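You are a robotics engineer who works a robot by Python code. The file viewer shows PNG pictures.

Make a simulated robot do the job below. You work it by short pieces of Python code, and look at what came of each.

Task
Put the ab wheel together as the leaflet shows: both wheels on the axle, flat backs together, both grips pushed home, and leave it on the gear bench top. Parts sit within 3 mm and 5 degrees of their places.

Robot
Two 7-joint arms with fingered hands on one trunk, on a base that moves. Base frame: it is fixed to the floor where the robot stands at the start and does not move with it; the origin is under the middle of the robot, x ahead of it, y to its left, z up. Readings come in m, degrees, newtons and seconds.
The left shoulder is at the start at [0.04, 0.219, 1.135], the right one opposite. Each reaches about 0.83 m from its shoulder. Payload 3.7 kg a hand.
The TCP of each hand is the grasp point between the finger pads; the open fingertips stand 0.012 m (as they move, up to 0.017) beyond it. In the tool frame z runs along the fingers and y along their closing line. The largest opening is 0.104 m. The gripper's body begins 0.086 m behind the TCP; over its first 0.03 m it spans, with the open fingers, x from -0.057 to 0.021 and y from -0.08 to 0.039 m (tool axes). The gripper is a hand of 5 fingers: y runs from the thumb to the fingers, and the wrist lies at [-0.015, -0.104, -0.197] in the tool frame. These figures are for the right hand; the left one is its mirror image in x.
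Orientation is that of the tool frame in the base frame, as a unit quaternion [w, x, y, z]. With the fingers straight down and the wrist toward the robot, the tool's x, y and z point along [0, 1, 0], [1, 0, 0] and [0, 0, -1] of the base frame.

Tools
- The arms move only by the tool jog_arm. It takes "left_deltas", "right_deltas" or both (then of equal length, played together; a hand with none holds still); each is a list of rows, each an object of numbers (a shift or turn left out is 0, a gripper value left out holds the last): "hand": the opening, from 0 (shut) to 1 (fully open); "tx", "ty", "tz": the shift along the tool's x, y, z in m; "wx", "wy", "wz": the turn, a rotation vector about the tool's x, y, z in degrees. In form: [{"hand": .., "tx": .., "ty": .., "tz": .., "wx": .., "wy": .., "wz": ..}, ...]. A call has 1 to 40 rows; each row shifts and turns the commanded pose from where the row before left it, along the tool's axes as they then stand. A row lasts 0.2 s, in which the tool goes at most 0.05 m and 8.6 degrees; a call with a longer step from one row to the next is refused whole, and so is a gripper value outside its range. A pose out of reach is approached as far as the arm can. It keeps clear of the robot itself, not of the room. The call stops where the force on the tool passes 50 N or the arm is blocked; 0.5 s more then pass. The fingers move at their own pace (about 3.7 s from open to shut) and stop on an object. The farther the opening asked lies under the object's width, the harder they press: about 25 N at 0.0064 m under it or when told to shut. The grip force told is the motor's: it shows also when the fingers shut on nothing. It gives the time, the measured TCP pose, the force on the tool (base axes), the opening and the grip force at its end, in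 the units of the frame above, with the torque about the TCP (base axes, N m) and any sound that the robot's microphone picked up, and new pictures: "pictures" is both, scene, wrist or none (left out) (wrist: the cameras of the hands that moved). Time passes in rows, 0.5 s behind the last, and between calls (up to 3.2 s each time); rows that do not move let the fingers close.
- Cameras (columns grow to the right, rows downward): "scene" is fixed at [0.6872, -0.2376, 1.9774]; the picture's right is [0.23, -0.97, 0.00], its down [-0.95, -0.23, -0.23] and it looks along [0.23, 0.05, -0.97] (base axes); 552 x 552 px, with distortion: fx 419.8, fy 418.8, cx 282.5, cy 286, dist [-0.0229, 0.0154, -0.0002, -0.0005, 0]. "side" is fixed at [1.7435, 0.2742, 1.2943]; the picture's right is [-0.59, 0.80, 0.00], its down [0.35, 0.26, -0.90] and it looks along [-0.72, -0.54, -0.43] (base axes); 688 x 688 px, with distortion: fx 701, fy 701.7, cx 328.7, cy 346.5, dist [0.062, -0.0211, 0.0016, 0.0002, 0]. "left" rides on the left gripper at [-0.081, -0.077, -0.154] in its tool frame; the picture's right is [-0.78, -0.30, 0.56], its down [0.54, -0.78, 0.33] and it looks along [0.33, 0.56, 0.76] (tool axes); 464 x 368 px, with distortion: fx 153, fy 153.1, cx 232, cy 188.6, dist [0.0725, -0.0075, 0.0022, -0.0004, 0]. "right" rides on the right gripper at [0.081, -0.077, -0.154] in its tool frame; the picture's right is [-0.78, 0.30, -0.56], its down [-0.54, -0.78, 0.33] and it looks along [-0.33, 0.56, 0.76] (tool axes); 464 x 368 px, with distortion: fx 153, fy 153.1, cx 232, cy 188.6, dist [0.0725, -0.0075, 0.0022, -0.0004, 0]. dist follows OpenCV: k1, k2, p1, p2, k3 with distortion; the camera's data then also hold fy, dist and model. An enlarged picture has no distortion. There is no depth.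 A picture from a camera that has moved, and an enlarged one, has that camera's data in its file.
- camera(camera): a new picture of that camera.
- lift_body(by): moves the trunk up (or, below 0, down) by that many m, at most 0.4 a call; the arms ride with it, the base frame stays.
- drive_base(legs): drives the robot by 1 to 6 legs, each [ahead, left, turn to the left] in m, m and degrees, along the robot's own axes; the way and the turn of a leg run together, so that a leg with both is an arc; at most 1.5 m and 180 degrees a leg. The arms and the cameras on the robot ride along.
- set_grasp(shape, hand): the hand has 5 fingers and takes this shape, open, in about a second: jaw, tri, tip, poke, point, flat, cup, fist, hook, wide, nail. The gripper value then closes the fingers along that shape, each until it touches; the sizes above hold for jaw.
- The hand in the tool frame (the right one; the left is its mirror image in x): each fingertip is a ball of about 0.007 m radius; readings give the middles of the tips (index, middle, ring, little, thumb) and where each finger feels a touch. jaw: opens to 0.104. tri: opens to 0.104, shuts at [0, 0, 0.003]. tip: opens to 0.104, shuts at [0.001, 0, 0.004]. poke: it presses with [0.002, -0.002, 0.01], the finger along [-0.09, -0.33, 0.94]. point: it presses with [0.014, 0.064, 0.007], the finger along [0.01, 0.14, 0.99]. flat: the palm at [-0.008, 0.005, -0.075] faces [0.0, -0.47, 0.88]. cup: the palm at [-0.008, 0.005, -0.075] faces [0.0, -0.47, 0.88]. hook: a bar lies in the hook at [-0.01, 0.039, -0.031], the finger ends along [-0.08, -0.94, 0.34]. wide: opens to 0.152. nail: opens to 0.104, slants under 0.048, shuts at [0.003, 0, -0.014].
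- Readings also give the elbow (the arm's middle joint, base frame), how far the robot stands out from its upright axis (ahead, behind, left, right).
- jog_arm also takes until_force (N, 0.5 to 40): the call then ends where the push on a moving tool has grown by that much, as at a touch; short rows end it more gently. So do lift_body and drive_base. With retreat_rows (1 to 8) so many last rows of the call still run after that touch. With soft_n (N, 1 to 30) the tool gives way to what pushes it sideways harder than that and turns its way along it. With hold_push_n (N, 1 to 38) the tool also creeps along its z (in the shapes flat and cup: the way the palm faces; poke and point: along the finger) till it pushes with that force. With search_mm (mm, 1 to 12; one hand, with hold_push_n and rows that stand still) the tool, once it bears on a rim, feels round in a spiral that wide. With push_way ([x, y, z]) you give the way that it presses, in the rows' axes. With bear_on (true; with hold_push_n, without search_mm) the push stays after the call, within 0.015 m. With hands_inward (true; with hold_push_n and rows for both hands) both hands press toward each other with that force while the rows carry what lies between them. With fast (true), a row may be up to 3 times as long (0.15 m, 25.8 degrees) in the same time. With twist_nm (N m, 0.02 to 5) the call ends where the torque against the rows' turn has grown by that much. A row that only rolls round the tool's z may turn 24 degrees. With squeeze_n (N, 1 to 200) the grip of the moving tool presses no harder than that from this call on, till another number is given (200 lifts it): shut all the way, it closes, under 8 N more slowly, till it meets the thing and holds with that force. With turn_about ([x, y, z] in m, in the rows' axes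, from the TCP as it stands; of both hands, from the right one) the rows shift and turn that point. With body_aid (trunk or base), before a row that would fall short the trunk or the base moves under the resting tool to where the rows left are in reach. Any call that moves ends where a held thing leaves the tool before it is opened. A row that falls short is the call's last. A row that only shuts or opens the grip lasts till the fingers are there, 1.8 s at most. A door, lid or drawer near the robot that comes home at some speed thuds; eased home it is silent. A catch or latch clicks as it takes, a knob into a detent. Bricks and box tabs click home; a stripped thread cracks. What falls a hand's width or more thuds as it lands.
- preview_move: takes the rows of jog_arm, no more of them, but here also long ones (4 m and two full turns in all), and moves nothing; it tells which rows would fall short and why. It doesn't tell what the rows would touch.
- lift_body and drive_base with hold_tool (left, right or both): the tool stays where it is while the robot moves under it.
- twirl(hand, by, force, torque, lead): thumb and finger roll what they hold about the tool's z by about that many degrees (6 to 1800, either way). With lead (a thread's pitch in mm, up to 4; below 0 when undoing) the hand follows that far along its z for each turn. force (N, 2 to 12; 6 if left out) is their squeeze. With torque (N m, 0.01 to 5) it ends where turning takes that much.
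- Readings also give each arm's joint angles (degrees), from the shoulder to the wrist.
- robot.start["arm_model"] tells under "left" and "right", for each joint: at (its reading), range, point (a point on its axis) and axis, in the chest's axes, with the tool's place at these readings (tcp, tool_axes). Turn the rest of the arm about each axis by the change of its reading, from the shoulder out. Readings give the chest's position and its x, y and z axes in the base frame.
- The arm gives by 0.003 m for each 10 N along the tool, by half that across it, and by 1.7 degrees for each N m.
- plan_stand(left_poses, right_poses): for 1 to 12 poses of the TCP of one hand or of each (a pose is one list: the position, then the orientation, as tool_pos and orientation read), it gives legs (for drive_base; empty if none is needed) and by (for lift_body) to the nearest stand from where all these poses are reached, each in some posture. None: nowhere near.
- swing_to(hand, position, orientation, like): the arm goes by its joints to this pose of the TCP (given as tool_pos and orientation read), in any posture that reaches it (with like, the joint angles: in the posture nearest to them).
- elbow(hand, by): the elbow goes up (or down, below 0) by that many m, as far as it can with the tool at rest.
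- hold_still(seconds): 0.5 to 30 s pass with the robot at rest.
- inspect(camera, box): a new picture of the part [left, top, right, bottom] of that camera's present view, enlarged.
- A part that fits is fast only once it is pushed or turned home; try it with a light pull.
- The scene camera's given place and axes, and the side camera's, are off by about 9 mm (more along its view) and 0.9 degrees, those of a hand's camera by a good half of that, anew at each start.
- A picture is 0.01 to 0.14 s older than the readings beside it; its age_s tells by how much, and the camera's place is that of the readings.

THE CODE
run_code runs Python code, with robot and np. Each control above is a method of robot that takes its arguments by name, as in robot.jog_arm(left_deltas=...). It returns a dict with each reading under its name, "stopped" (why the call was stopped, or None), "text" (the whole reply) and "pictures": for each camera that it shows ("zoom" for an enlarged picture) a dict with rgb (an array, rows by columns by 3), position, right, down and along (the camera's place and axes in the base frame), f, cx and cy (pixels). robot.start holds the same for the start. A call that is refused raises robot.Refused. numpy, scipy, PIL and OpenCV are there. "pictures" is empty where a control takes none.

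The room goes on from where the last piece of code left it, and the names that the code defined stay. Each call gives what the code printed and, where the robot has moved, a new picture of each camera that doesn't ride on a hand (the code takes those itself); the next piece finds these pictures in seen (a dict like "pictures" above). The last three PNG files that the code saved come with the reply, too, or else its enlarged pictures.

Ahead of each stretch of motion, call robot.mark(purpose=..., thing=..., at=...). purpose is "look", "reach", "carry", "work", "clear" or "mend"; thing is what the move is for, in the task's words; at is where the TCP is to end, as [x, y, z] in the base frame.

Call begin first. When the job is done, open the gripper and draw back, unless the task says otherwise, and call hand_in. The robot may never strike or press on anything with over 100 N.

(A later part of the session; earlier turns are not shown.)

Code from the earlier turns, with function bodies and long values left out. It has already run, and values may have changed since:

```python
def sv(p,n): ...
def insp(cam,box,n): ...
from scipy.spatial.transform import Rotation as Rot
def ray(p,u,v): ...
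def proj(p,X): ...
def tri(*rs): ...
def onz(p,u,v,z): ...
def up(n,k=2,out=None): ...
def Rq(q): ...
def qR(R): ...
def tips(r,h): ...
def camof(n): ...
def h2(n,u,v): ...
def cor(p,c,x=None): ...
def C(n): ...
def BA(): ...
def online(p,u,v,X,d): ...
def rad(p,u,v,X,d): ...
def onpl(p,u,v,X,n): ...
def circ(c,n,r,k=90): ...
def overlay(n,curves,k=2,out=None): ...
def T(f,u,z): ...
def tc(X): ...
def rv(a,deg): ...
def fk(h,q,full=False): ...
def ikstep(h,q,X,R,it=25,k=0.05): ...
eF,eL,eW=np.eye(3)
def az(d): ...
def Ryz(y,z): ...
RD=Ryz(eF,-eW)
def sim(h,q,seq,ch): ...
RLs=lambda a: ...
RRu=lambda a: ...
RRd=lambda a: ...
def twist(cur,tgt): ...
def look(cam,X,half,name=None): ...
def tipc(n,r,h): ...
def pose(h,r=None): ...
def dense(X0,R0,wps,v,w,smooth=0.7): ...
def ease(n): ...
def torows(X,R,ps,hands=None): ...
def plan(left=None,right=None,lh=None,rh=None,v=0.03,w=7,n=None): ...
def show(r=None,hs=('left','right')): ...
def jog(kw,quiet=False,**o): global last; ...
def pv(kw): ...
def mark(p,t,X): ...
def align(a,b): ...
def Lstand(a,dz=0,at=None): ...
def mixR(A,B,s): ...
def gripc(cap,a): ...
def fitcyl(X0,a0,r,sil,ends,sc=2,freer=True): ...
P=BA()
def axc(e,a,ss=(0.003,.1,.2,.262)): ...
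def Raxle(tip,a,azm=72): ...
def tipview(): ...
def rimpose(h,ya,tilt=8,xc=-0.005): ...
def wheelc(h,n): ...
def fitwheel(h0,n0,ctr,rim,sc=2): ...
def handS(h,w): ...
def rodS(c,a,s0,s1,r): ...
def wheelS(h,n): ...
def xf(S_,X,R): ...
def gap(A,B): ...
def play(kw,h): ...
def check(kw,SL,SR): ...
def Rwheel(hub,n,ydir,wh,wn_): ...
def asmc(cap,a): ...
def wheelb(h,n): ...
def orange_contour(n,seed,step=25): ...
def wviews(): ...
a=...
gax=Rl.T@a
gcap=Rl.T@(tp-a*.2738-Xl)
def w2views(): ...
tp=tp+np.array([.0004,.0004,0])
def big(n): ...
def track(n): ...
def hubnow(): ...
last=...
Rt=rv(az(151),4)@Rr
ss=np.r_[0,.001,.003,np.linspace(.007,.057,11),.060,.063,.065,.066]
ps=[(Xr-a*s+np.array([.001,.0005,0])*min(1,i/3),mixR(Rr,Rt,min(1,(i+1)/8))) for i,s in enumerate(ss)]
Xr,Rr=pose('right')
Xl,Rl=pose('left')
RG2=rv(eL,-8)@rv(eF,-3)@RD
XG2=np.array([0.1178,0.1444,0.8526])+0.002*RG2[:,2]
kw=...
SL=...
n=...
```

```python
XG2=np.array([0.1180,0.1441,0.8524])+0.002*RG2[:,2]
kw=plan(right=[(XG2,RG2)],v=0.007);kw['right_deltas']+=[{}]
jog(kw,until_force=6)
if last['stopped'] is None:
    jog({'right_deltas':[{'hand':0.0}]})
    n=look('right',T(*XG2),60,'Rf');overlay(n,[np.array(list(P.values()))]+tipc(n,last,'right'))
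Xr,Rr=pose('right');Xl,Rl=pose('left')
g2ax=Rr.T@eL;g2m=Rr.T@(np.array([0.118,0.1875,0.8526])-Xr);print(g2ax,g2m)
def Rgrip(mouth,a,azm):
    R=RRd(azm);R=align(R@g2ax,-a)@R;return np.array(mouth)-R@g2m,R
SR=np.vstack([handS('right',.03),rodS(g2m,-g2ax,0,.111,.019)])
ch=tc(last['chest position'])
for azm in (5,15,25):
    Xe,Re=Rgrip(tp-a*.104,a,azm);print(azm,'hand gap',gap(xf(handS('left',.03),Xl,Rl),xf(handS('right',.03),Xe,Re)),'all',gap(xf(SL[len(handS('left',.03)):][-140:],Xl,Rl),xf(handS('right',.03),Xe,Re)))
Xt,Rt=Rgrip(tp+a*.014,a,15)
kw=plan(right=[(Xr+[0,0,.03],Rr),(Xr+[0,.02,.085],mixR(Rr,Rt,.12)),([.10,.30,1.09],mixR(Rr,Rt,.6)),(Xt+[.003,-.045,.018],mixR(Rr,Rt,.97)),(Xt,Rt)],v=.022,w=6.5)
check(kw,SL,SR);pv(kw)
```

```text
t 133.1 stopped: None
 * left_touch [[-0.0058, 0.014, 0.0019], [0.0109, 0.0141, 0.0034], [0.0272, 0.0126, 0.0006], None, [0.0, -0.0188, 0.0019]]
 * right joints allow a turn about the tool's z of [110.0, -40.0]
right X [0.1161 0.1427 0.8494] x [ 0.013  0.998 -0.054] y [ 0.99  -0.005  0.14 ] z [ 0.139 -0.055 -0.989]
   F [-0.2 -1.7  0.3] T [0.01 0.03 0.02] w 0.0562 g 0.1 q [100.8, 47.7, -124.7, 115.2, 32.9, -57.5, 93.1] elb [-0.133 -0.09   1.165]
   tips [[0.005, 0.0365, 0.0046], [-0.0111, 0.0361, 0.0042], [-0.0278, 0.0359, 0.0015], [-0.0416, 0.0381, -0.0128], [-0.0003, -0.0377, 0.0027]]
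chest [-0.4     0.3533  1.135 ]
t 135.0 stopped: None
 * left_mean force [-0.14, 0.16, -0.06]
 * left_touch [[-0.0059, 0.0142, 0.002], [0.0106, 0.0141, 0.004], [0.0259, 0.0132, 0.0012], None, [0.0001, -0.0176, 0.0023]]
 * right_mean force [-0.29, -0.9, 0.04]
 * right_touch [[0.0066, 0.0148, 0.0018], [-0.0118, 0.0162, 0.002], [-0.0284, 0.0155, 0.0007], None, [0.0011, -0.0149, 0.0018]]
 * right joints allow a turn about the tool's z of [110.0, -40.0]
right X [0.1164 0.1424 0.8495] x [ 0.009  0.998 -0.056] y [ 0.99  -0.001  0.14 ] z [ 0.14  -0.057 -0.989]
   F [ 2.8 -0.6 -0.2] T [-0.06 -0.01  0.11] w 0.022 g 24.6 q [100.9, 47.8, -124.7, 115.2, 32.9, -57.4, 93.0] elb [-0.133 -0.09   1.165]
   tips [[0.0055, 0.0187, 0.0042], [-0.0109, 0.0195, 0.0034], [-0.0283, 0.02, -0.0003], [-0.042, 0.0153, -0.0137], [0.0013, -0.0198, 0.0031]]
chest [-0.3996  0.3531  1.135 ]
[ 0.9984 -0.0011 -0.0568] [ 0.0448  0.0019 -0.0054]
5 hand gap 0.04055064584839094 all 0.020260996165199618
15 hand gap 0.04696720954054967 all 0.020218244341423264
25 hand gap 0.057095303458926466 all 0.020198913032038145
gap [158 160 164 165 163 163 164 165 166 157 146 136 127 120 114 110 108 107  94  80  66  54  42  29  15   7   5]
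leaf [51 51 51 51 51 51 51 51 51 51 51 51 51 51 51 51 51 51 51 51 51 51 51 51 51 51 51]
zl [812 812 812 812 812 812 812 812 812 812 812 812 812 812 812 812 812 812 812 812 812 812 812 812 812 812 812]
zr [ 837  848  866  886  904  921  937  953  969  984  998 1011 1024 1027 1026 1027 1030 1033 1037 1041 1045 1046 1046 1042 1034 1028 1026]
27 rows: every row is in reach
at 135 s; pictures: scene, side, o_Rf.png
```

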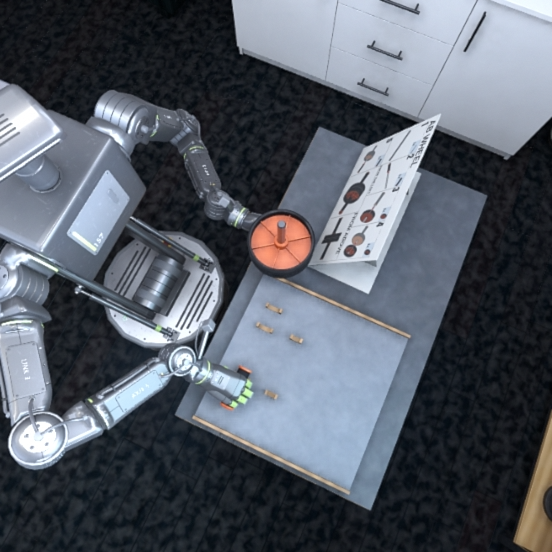

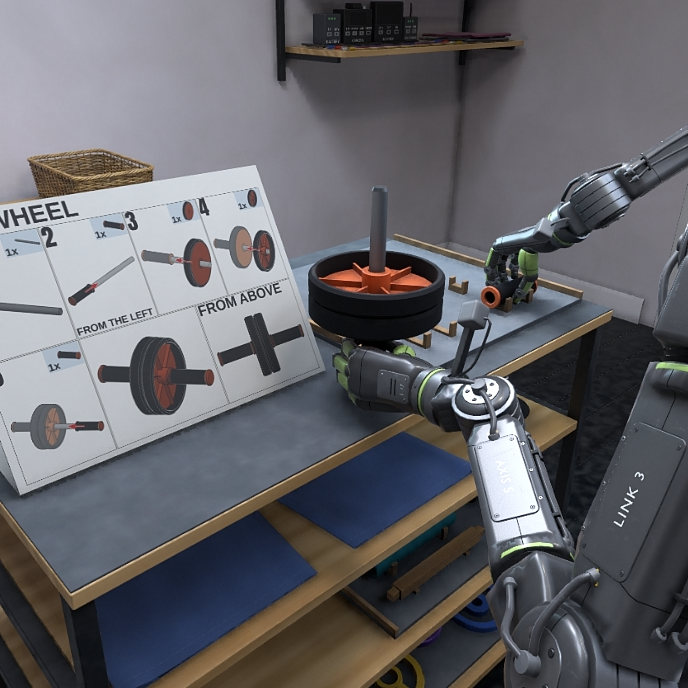

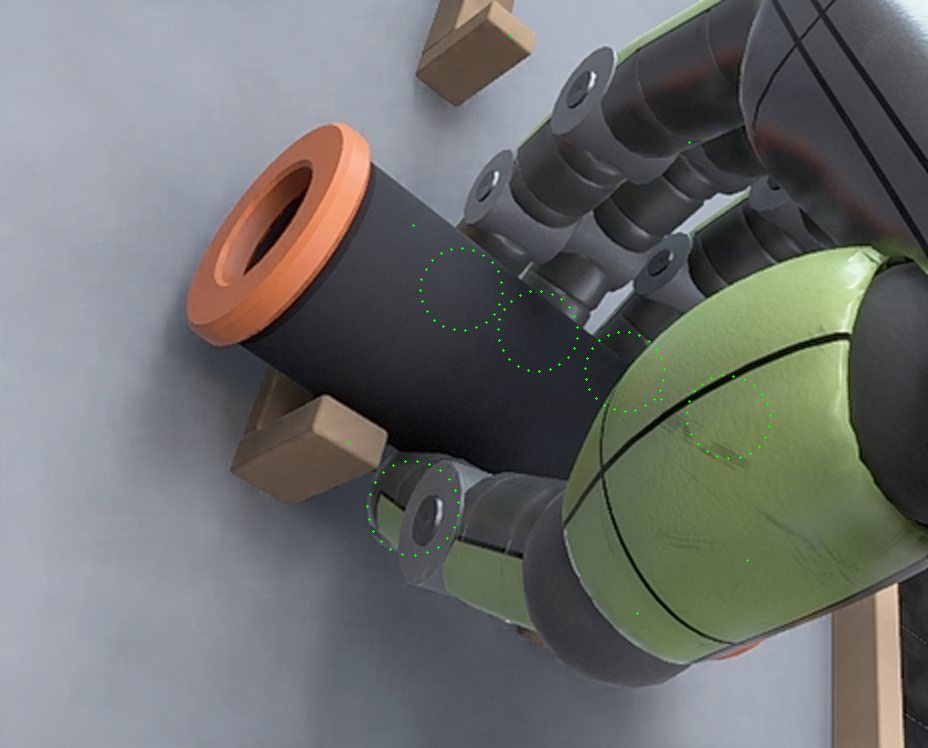

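```python
P=play(kw,'right')
for X,R in P: print(X.round(3), (X+R@g2m).round(3), (R@g2ax).round(2))
show()
XL,RL=pose('left');cap=XL+RL@gcap;aa=RL@gax
print(cap,aa,cap+aa*.2738)
look('side',T(*(cap+aa*.2)),70,'s1');overlay('s1',asmc(cap,aa)+axc(cap,aa,(.18,.22,.27)))
look('scene',T(*(cap+aa*.24)),46,'c1');overlay('c1',asmc(cap,aa)[-1:]+axc(cap,aa,(.18,.27)))
```

```text
[0.116 0.142 0.853] [0.118 0.187 0.856] [0. 1. 0.]
[0.116 0.142 0.864] [0.118 0.187 0.867] [0. 1. 0.]
[0.116 0.143 0.882] [0.118 0.188 0.885] [-0.01  1.   -0.01]
[0.116 0.148 0.904] [0.115 0.193 0.904] [-0.06  1.   -0.06]
[0.116 0.157 0.924] [0.112 0.202 0.922] [-0.12  0.99 -0.12]
[0.116 0.167 0.943] [0.11  0.211 0.938] [-0.17  0.97 -0.18]
[0.116 0.178 0.962] [0.107 0.221 0.954] [-0.22  0.94 -0.25]
[0.115 0.19  0.98 ] [0.103 0.232 0.969] [-0.26  0.91 -0.32]
[0.113 0.204 0.998] [0.1   0.244 0.983] [-0.29  0.87 -0.39]
[0.111 0.218 1.015] [0.096 0.257 0.997] [-0.32  0.83 -0.46]
[0.109 0.233 1.032] [0.093 0.27  1.011] [-0.34  0.78 -0.53]
[0.107 0.249 1.047] [0.09  0.284 1.024] [-0.36  0.72 -0.59]
[0.105 0.266 1.062] [0.087 0.298 1.036] [-0.36  0.66 -0.66]
[0.102 0.283 1.077] [0.085 0.312 1.047] [-0.36  0.6  -0.72]
[0.1   0.299 1.089] [0.083 0.325 1.057] [-0.34  0.53 -0.77]
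[0.098 0.316 1.102] [0.081 0.34  1.067] [-0.33  0.47 -0.82]
[0.095 0.335 1.116] [0.079 0.355 1.079] [-0.3   0.41 -0.86]
[0.093 0.354 1.129] [0.078 0.371 1.09 ] [-0.28  0.35 -0.9 ]
[0.09  0.373 1.141] [0.076 0.388 1.101] [-0.24  0.29 -0.93]
[0.087 0.393 1.153] [0.075 0.405 1.111] [-0.2   0.22 -0.95]
[0.084 0.414 1.162] [0.074 0.423 1.119] [-0.16  0.16 -0.97]
[0.082 0.434 1.168] [0.074 0.44  1.124] [-0.11  0.11 -0.99]
[0.08  0.454 1.171] [0.074 0.458 1.127] [-0.05  0.05 -1.  ]
[0.078 0.474 1.169] [0.074 0.476 1.124] [-0.03  0.02 -1.  ]
[0.077 0.491 1.161] [0.073 0.493 1.116] [-0.01  0.01 -1.  ]
[0.076 0.501 1.156] [0.073 0.503 1.111] [-0.  0. -1.]
[0.076 0.505 1.154] [0.073 0.506 1.109] [ 0. -0. -1.]
t 135.0 stopped: None
 * left_mean force [-0.14, 0.16, -0.06]
 * left_touch [[-0.0059, 0.0142, 0.002], [0.0106, 0.0141, 0.004], [0.0259, 0.0132, 0.0012], None, [0.0001, -0.0176, 0.0023]]
 * right_mean force [-0.29, -0.9, 0.04]
 * right_touch [[0.0066, 0.0148, 0.0018], [-0.0118, 0.0162, 0.002], [-0.0284, 0.0155, 0.0007], None, [0.0011, -0.0149, 0.0018]]
 * right joints allow a turn about the tool's z of [110.0, -40.0]
left X [0.0742 0.5068 0.8862] x [-0.109  0.132 -0.985] y [0.648 0.761 0.031] z [ 0.754 -0.635 -0.168]
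   F [-0.4  0.5  0. ] T [ 0.01 -0.01 -0.02] w 0.0218 g 25.2 q [-5.3, 34.2, -29.4, 125.0, -41.1, -42.4, 149.1] elb [-0.368  0.741  0.868]
   tips [[-0.0059, 0.0182, 0.0041], [0.0119, 0.0194, 0.0038], [0.0267, 0.0179, -0.0004], [0.0431, 0.0162, -0.012], [0.0002, -0.0217, 0.0026]]
right X [0.1164 0.1424 0.8495] x [ 0.009  0.998 -0.056] y [ 0.99  -0.001  0.14 ] z [ 0.14  -0.057 -0.989]
   F [ 2.8 -0.6 -0.2] T [-0.06 -0.01  0.11] w 0.022 g 24.6 q [100.9, 47.8, -124.7, 115.2, 32.9, -57.4, 93.0] elb [-0.133 -0.09   1.165]
   tips [[0.0055, 0.0187, 0.0042], [-0.0109, 0.0195, 0.0034], [-0.0283, 0.02, -0.0003], [-0.042, 0.0153, -0.0137], [0.0013, -0.0198, 0.0031]]
chest [-0.3996  0.3531  1.135 ]
[0.0708 0.5046 0.8201] [0.0014 0.0025 1.    ] [0.0712 0.5053 1.0939]
at 135 s; pictures: o_s1.png, o_c1.png
```

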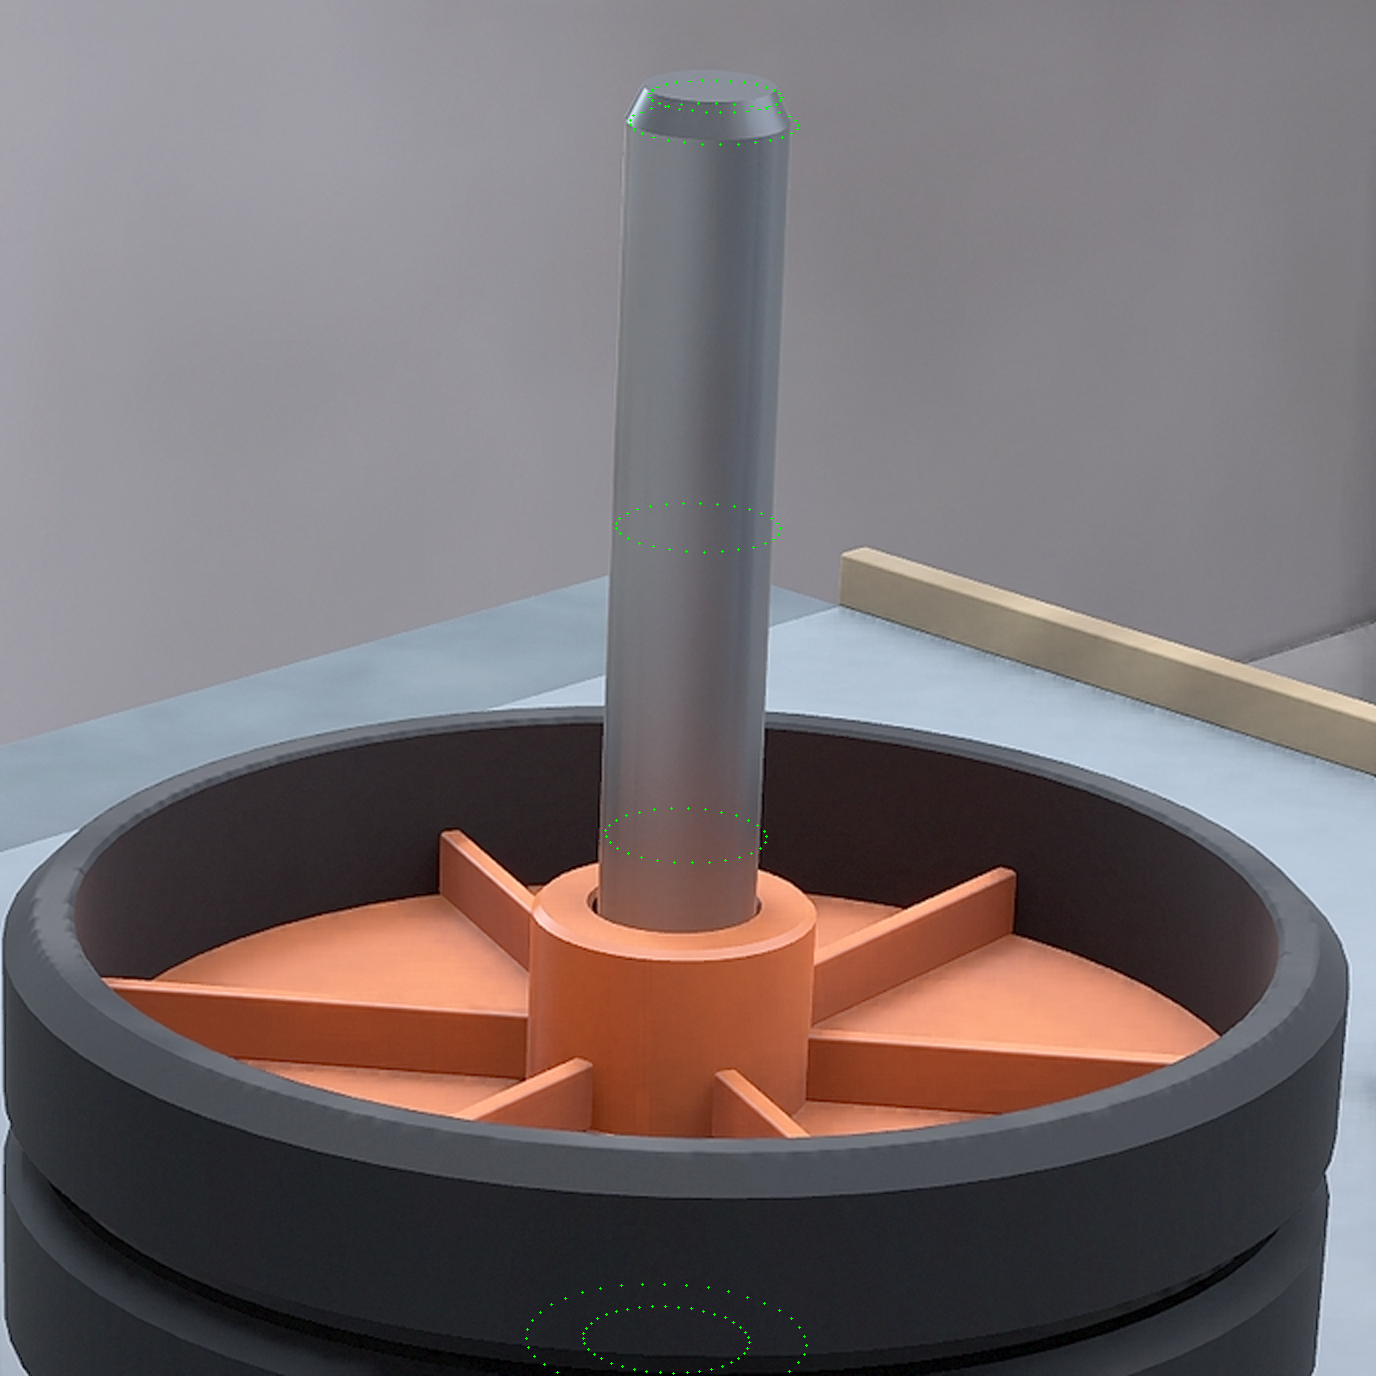

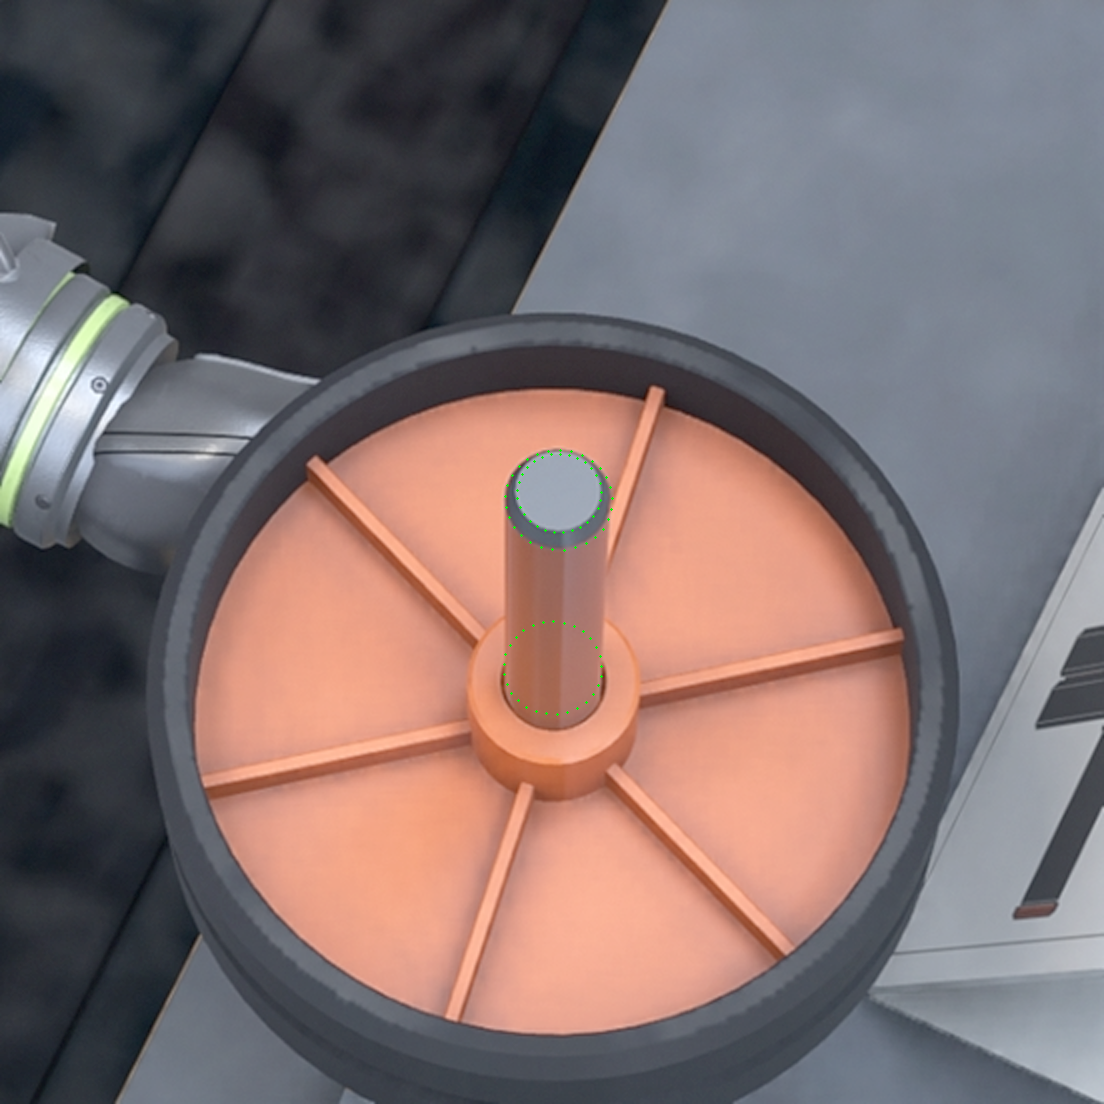

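```python
tp,a=fitcyl(tp,[0,0,1],.010,sil=[('s1',625,130),('s1',791,130),('s1',600,860),('s1',759,860),('c1',505,505),('c1',609,505),('c1',505,660),('c1',604,660)],ends=[('s1',711,85,0),('c1',558,490,0)])
X2,R2=Rgrip(tp+a*.017,a,15)
d=X2-Xt;dR=R2@Rt.T;print(d,np.degrees(Rot.from_matrix(dR).as_rotvec()))
n=len(P);P2=[]
for i,(X,R) in enumerate(P):
    s=np.clip((i-8)/(n-5-8),0,1);s=s*s*(3-2*s)
    P2.append((X+d*s,mixR(R,dR@R,s)))
kw={'right_deltas':torows(*pose('right'),P2)}
if pv(kw):
    check(kw,SL,SR)
```

```text
fit [0.071  0.5057 1.0946] [ 0.0005 -0.0031  1.    ] r 0.01 res [ 0.3 -0.5 -0.   0.   0.3 -0.5  0.2  0.2 -0.1 -0.1  0.3 -0.4  0.1  0.1]
[-0.0018 -0.0003  0.003 ] [ 0.2337  0.0881 -0.007 ]
27 rows: every row is in reach
gap [158 160 164 165 163 163 164 165 166 157 146 136 127 120 115 111 110 108  95  81  68  56  44  31  18  10   8]
leaf [51 51 51 51 51 51 51 51 51 51 51 51 51 51 51 51 51 51 51 51 51 51 51 51 51 51 51]
zl [812 812 812 812 812 812 812 812 812 812 812 812 812 812 812 812 812 812 812 812 812 812 812 812 812 812 812]
zr [ 837  848  866  886  904  921  937  953  969  984  998 1012 1025 1028 1027 1028 1031 1036 1040 1044 1047 1049 1049 1045 1037 1031 1029]
at 135 s; pictures: scene, side
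```

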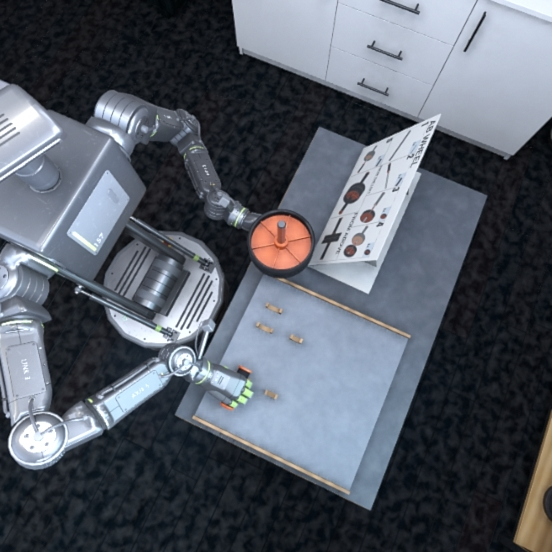

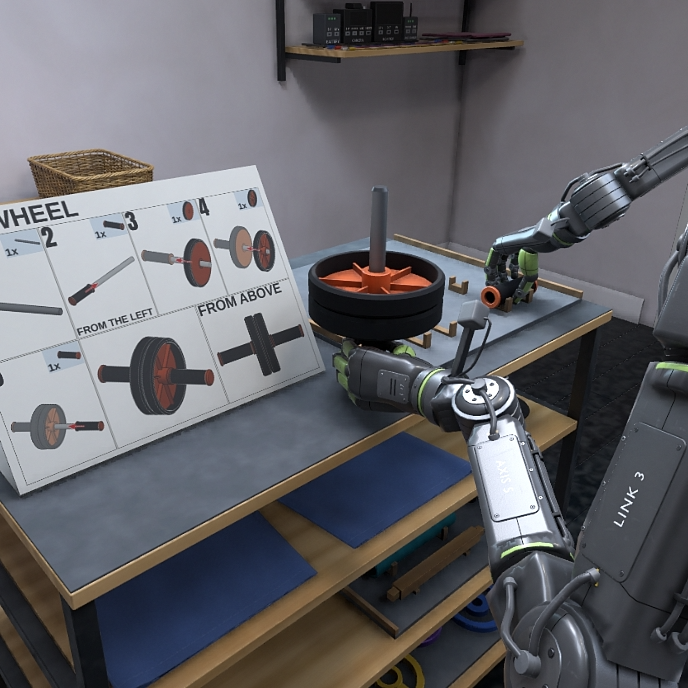

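```python
mark('carry','second grip',X2)
jog(kw)
XR,RR=pose('right');m=XR+RR@g2m;ga=RR@g2ax;cap2=m-ga*.1108
print(m,ga,tp)
look('side',T(*(tp+a*.04)),70,'s2');overlay('s2',gripc(cap2,ga)+axc(tp,a,(-.004,-.08)))
look('scene',T(*(tp+a*.04)),46,'c2');overlay('c2',gripc(cap2,ga)+axc(tp,a,(-.004,-.08)))
look('right',T(*(tp+a*.02)),85,'r2');overlay('r2',gripc(cap2,ga)+axc(tp,a,(-.004,-.08)))
```

```text
t 141.5 stopped: None
 * left_touch [[-0.0059, 0.0131, 0.0027], [0.0107, 0.0136, 0.0046], [0.0268, 0.0129, 0.001], None, [0.0009, -0.0178, 0.0017]]
 * right_touch [[0.0064, 0.015, 0.0025], [-0.0108, 0.0147, 0.0019], [-0.0271, 0.0153, 0.0015], None, [-0.0007, -0.0161, 0.0019]]
 * right joints allow a turn about the tool's z of [150.0, -50.0]
right X [0.0776 0.5029 1.1587] x [ 0.052  0.024 -0.998] y [-0.255  0.967  0.01 ] z [0.965 0.254 0.056]
   F [ 0.4 -0.1 -0.2] T [-0.02 -0.05 -0.01] w 0.0218 g 25.5 q [123.9, 10.6, -116.7, 117.9, -9.1, -51.2, 42.2] elb [-0.094  0.09   1.305]
   tips [[0.0055, 0.0187, 0.0042], [-0.0109, 0.0195, 0.0034], [-0.0269, 0.0205, 0.0008], [-0.042, 0.0153, -0.0137], [-0.0003, -0.0201, 0.003]]
chest [-0.3995  0.3538  1.1344]
[0.0742 0.5045 1.1136] [-0.0028  0.0087 -1.    ] [0.071  0.5057 1.0946]
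at 142 s; pictures: scene, side, o_s2.png, o_c2.png, o_r2.png
```

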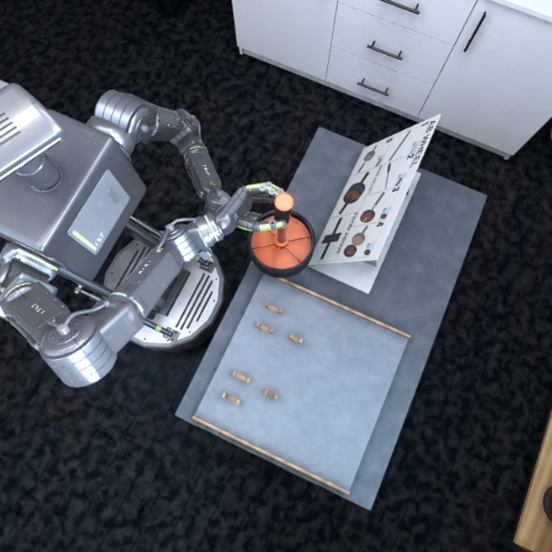

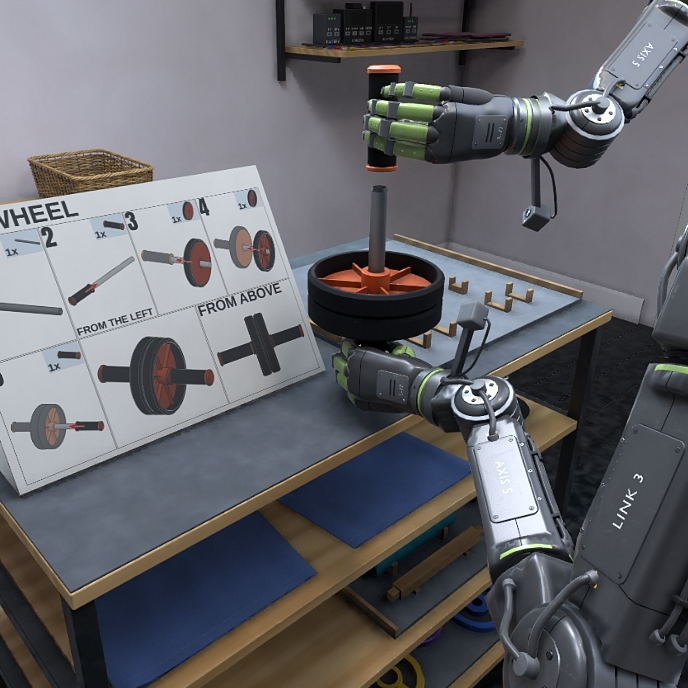

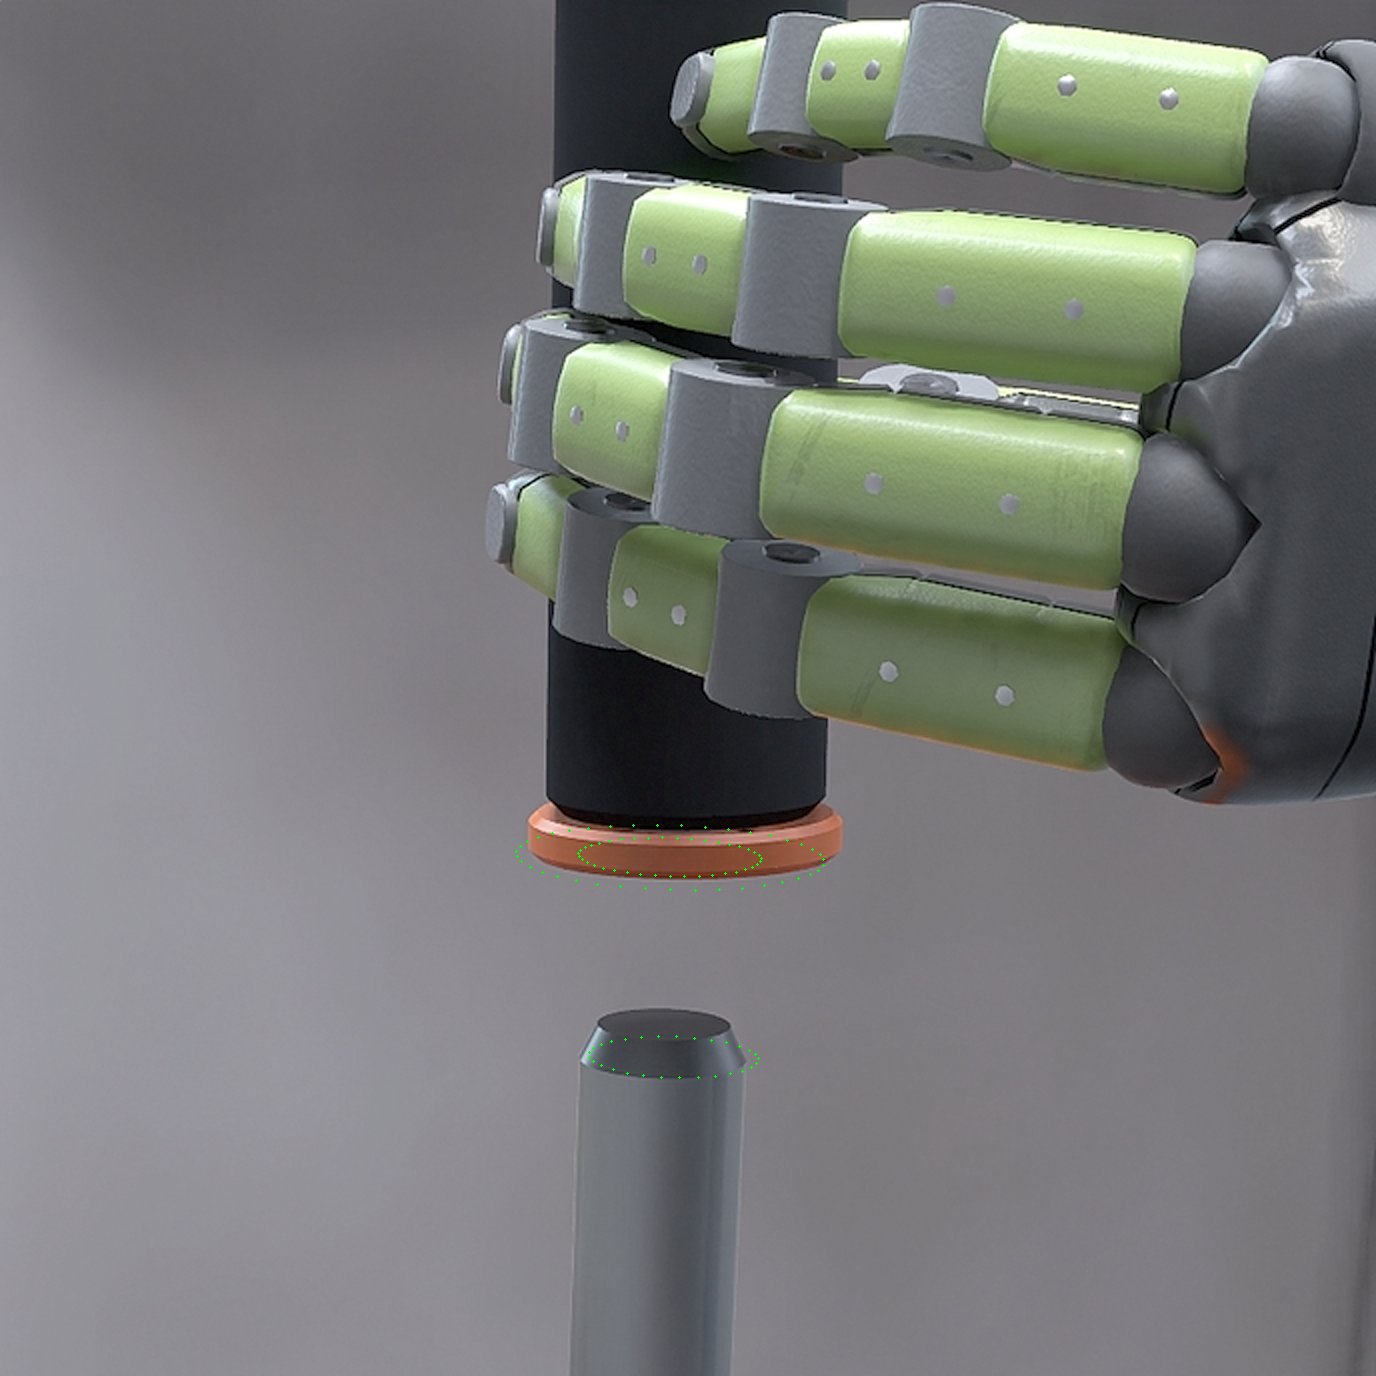

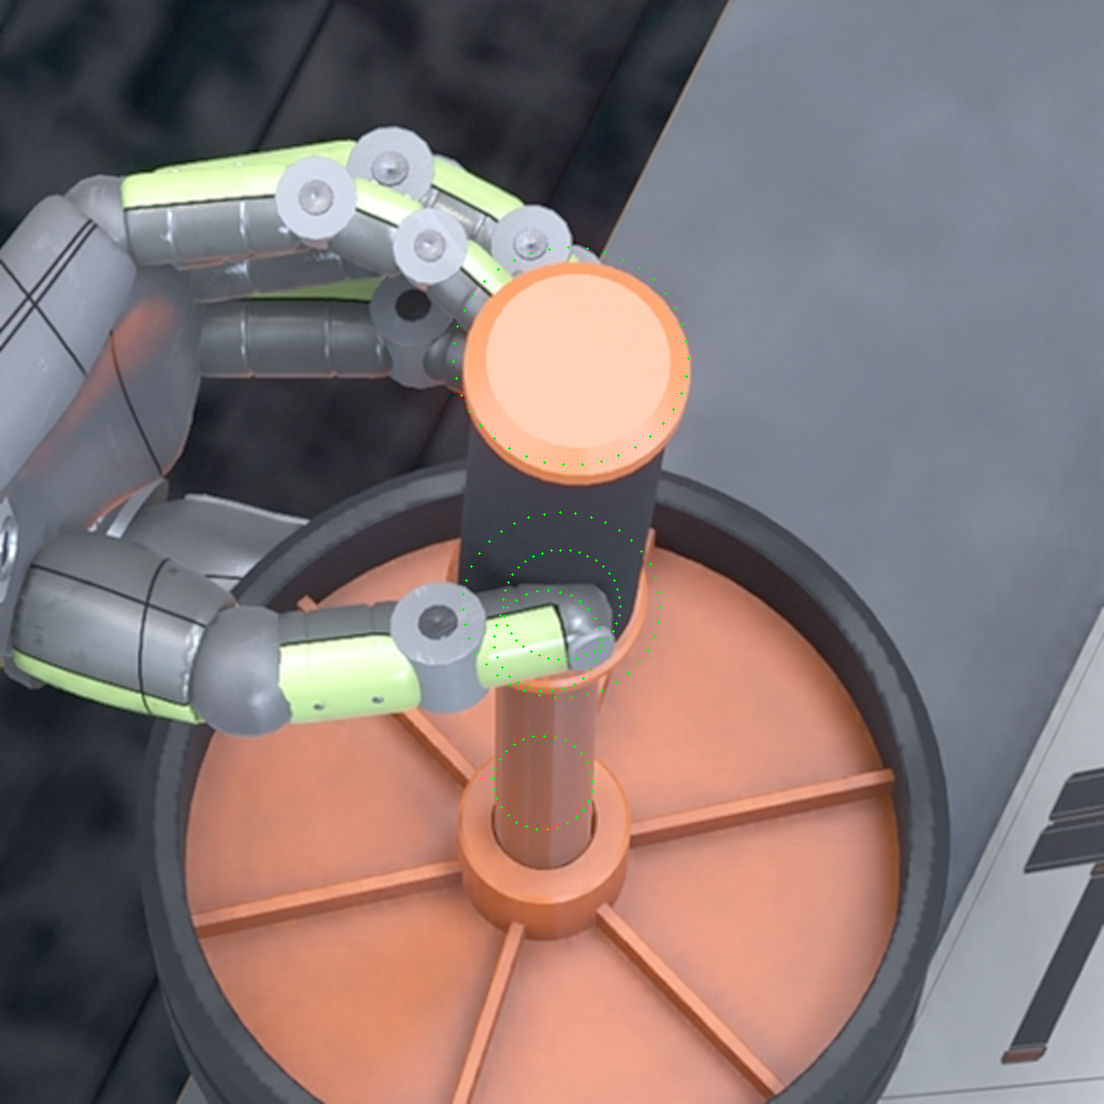

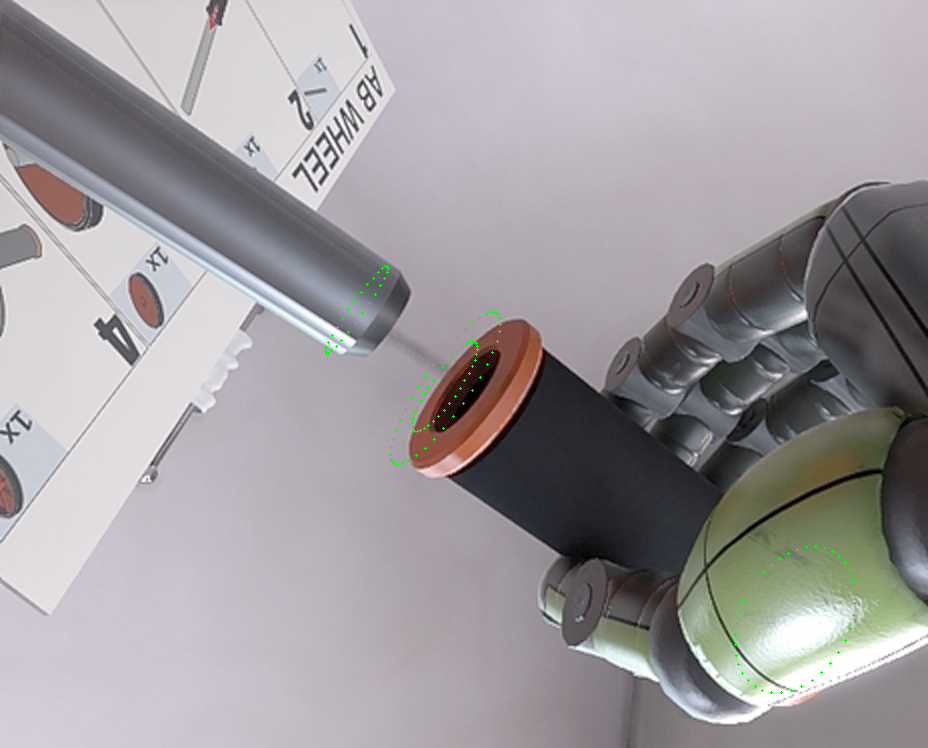

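```python
look('side',T(*(tp+a*.065)),72,'s3');overlay('s3',[])
look('right',T(*(tp+a*.012)),45,'r3');overlay('r3',[])
look('left',T(*(tp+a*.03)),60,'l3');overlay('l3',gripc(cap2,ga)+axc(tp,a,(-.004,-.08)))
```

```text
at 142 s; pictures: o_s3.png, o_r3.png, o_l3.png
```

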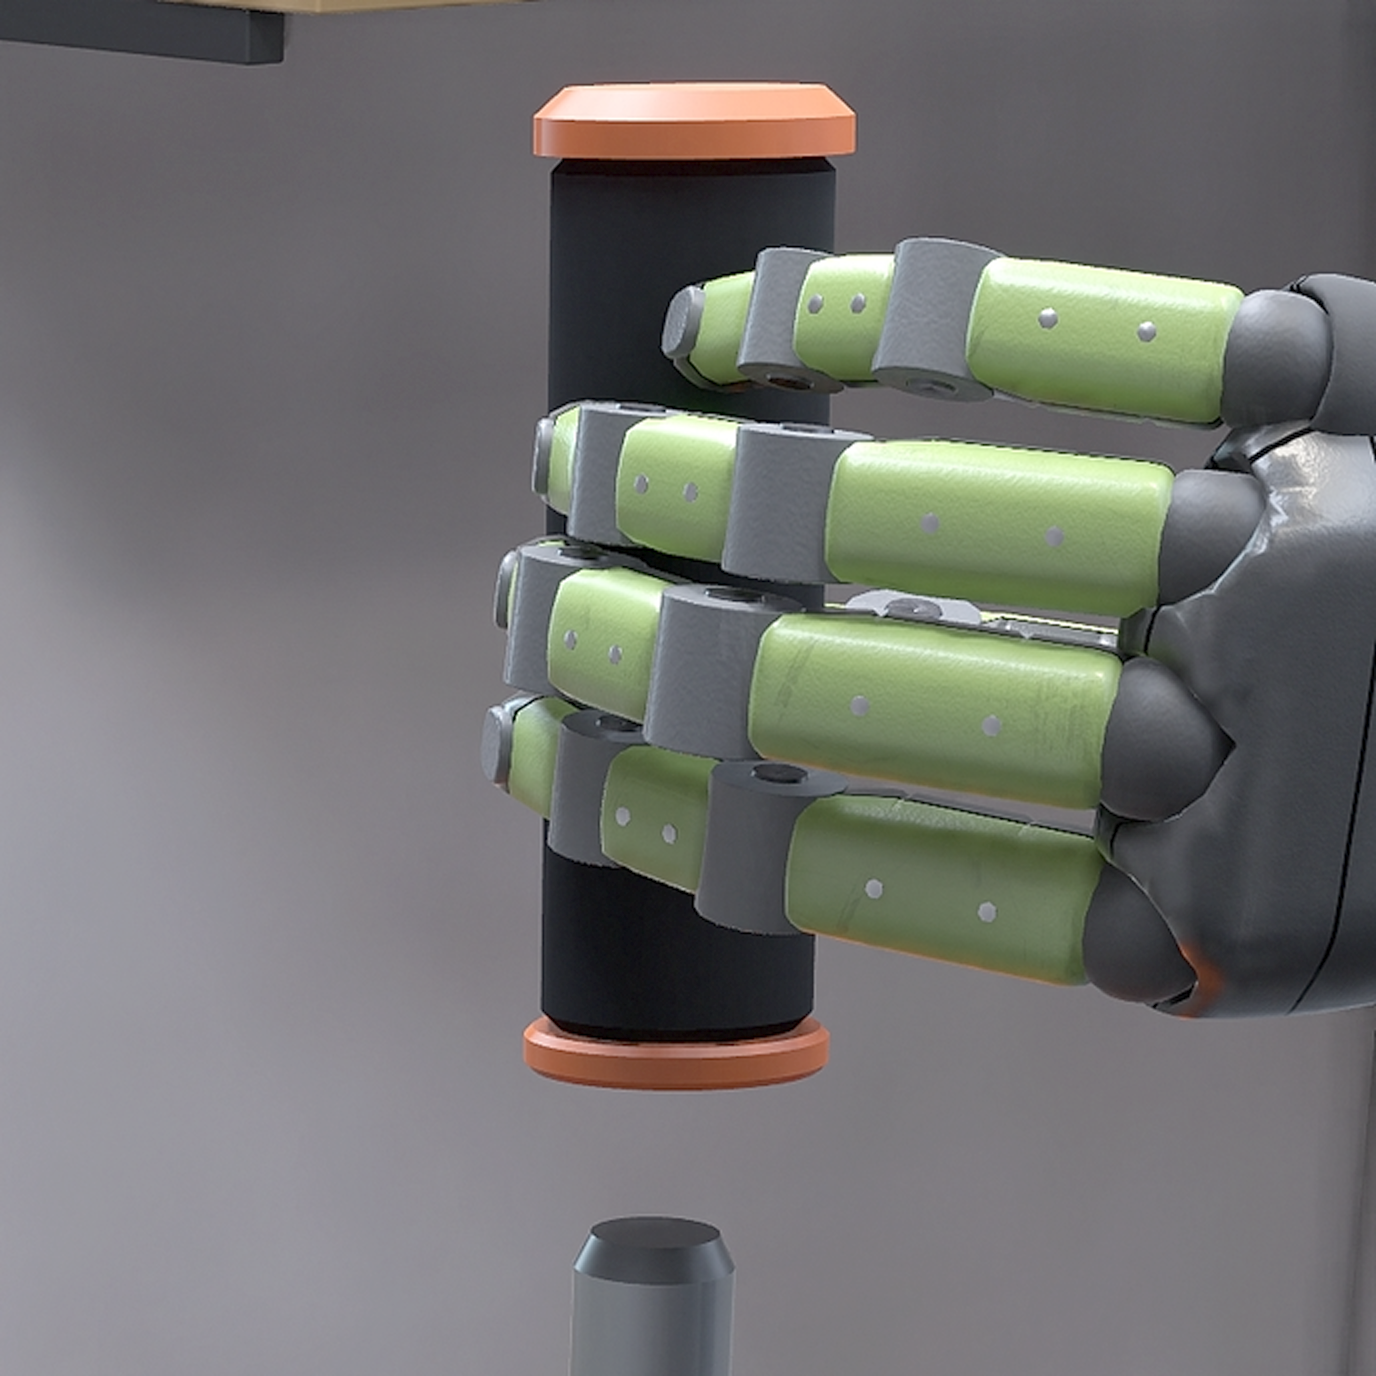

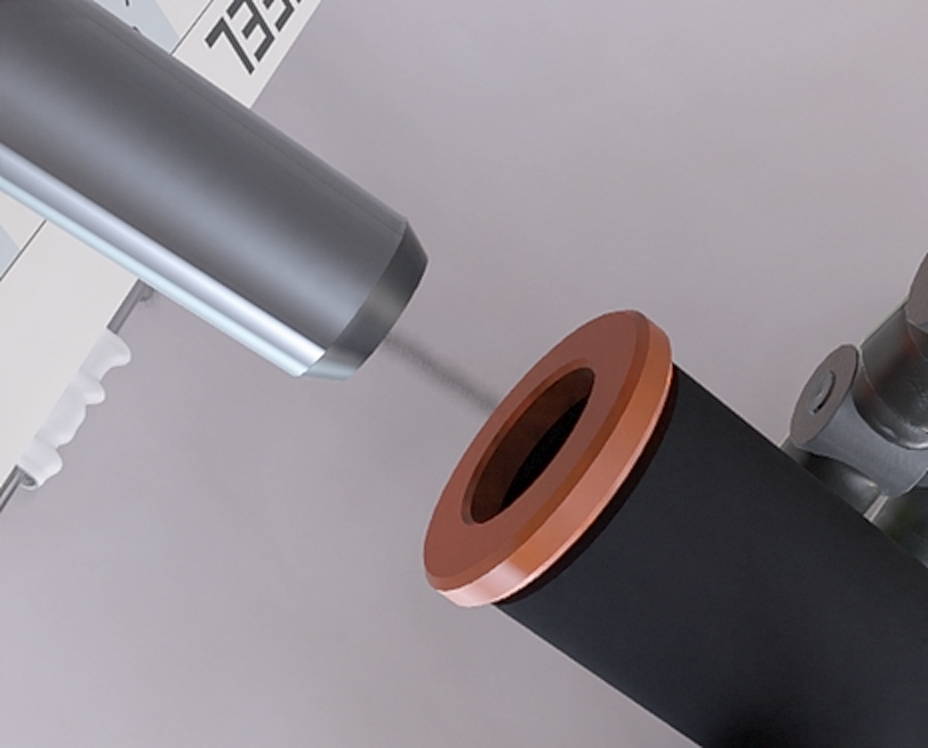

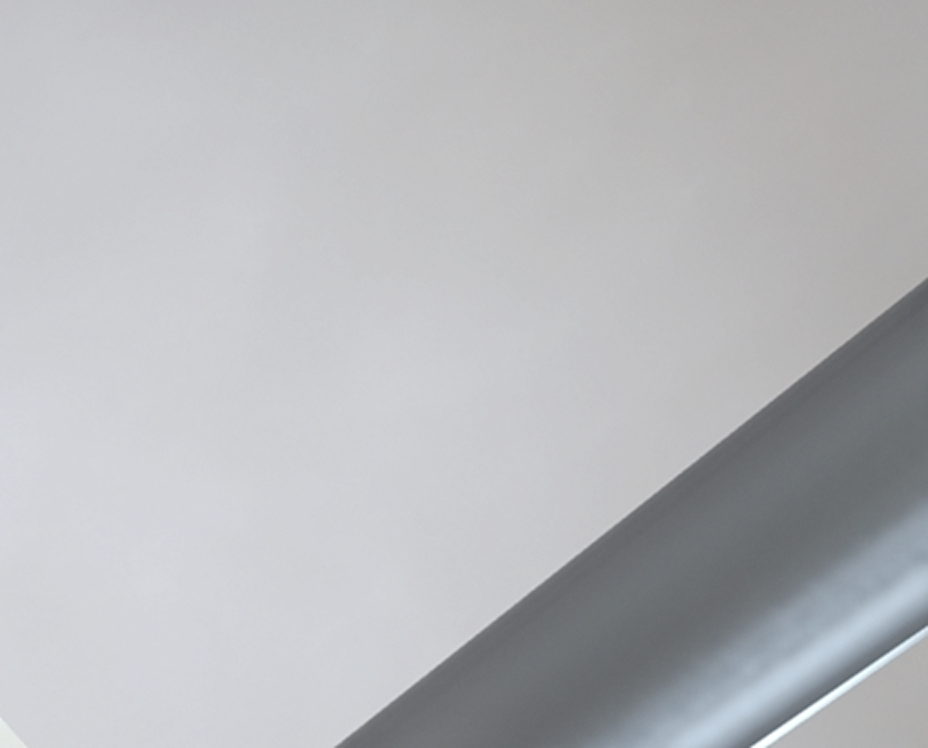

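```python
gs_s=[('s3',551,180),('s3',835,180),('s3',541,1005),('s3',813,1005)]
gs_c=[('c2',470,425),('c2',664,450),('c2',458,570),('c2',645,560)]
gs_r=[('r3',690,373),('r3',920,562),('r3',505,611),('r3',690,741)]
as_s=[('s2',579,1075),('s2',745,1075),('s2',570,1370),('s2',731,1370)]
as_c=[('c2',497,700),('c2',599,700),('c2',495,810),('c2',593,810)]
as_r=[('r3',400,213),('r3',110,4),('r3',295,375),('r3',5,193),('r2',30,8),('r2',3,137)]
print('side+scene')
m1,g1=fitcyl(m,-ga,.0168,gs_s+gs_c,[('s3',695,85,.1108),('c2',578,360,.1108),('s3',677,1062,0)])
t1,a1=fitcyl(tp,a,.010,as_s+as_c,[('s2',664,1024,0),('s3',655,1232,0)])
print('d',m1-t1)
print('side+right')
m2,g2=fitcyl(m,-ga,.0168,gs_s+gs_r,[('s3',695,85,.1108),('s3',677,1062,0)])
t2,a2=fitcyl(tp,a,.010,as_s+as_r,[('s2',664,1024,0),('s3',655,1232,0)])
print('d',m2-t2)
print('all')
m3,g3=fitcyl(m,-ga,.0168,gs_s+gs_c+gs_r,[('s3',695,85,.1108),('c2',578,360,.1108),('s3',677,1062,0)])
t3,a3=fitcyl(tp,a,.010,as_s+as_c+as_r,[('s2',664,1024,0),('s3',655,1232,0)])
print('d',m3-t3)
```

```text
side+scene
fit [0.0706 0.5055 1.1147] [ 0.0584 -0.0326  0.9978] r 0.0165 res [ 0.3 -0.5  0.  -0.2  0.5 -0.4  0.1  0.2  0.2  0.1  0.4 -0.6  0.3  0.2 -0.3 -0.3 -0.1]
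fit [0.0707 0.5079 1.0948] [-0.002   0.0079  1.    ] r 0.01 res [-0.1 -0.  -0.1 -0.2  0.   0.   0.2  0.2 -0.  -0.  -0.   0.   0.   0. ]
d [-0.0001 -0.0024  0.0199]
side+right
fit [0.0713 0.5048 1.1147] [ 0.06   -0.0288  0.9978] r 0.0165 res [-0.1 -0.1  0.  -0.1  0.1  0.1 -0.   0.1  0.2  0.2 -0.  -0.2 -0.1 -0.1]
fit [0.0711 0.5074 1.0947] [ 0.0058 -0.0018  1.    ] r 0.01 res [-0.1 -0.  -0.2 -0.2 -0.   0.3 -0.   0.3 -0.1 -0.1 -0.  -0.  -0.   0.   0.   0. ]
d [ 0.0002 -0.0026  0.02  ]
all
fit [0.0713 0.5046 1.1146] [ 0.053  -0.0254  0.9983] r 0.0165 res [ 0.3 -0.6  0.2 -0.3  0.5 -0.5  0.3 -0.1  0.  -0.3 -0.   0.3  0.1  0.1  0.4 -0.5  0.3  0.2 -0.2 -0.2  0.1]
fit [0.0711 0.5074 1.0947] [ 0.0046 -0.0022  1.    ] r 0.01 res [-0.1 -0.1 -0.2 -0.2  0.1 -0.1  0.1  0.2 -0.1  0.3 -0.   0.3 -0.1 -0.1 -0.  -0.   0.   0.   0.   0.1]
d [ 0.0002 -0.0028  0.0199]
at 142 s; pictures: none, as the robot has not moved
```

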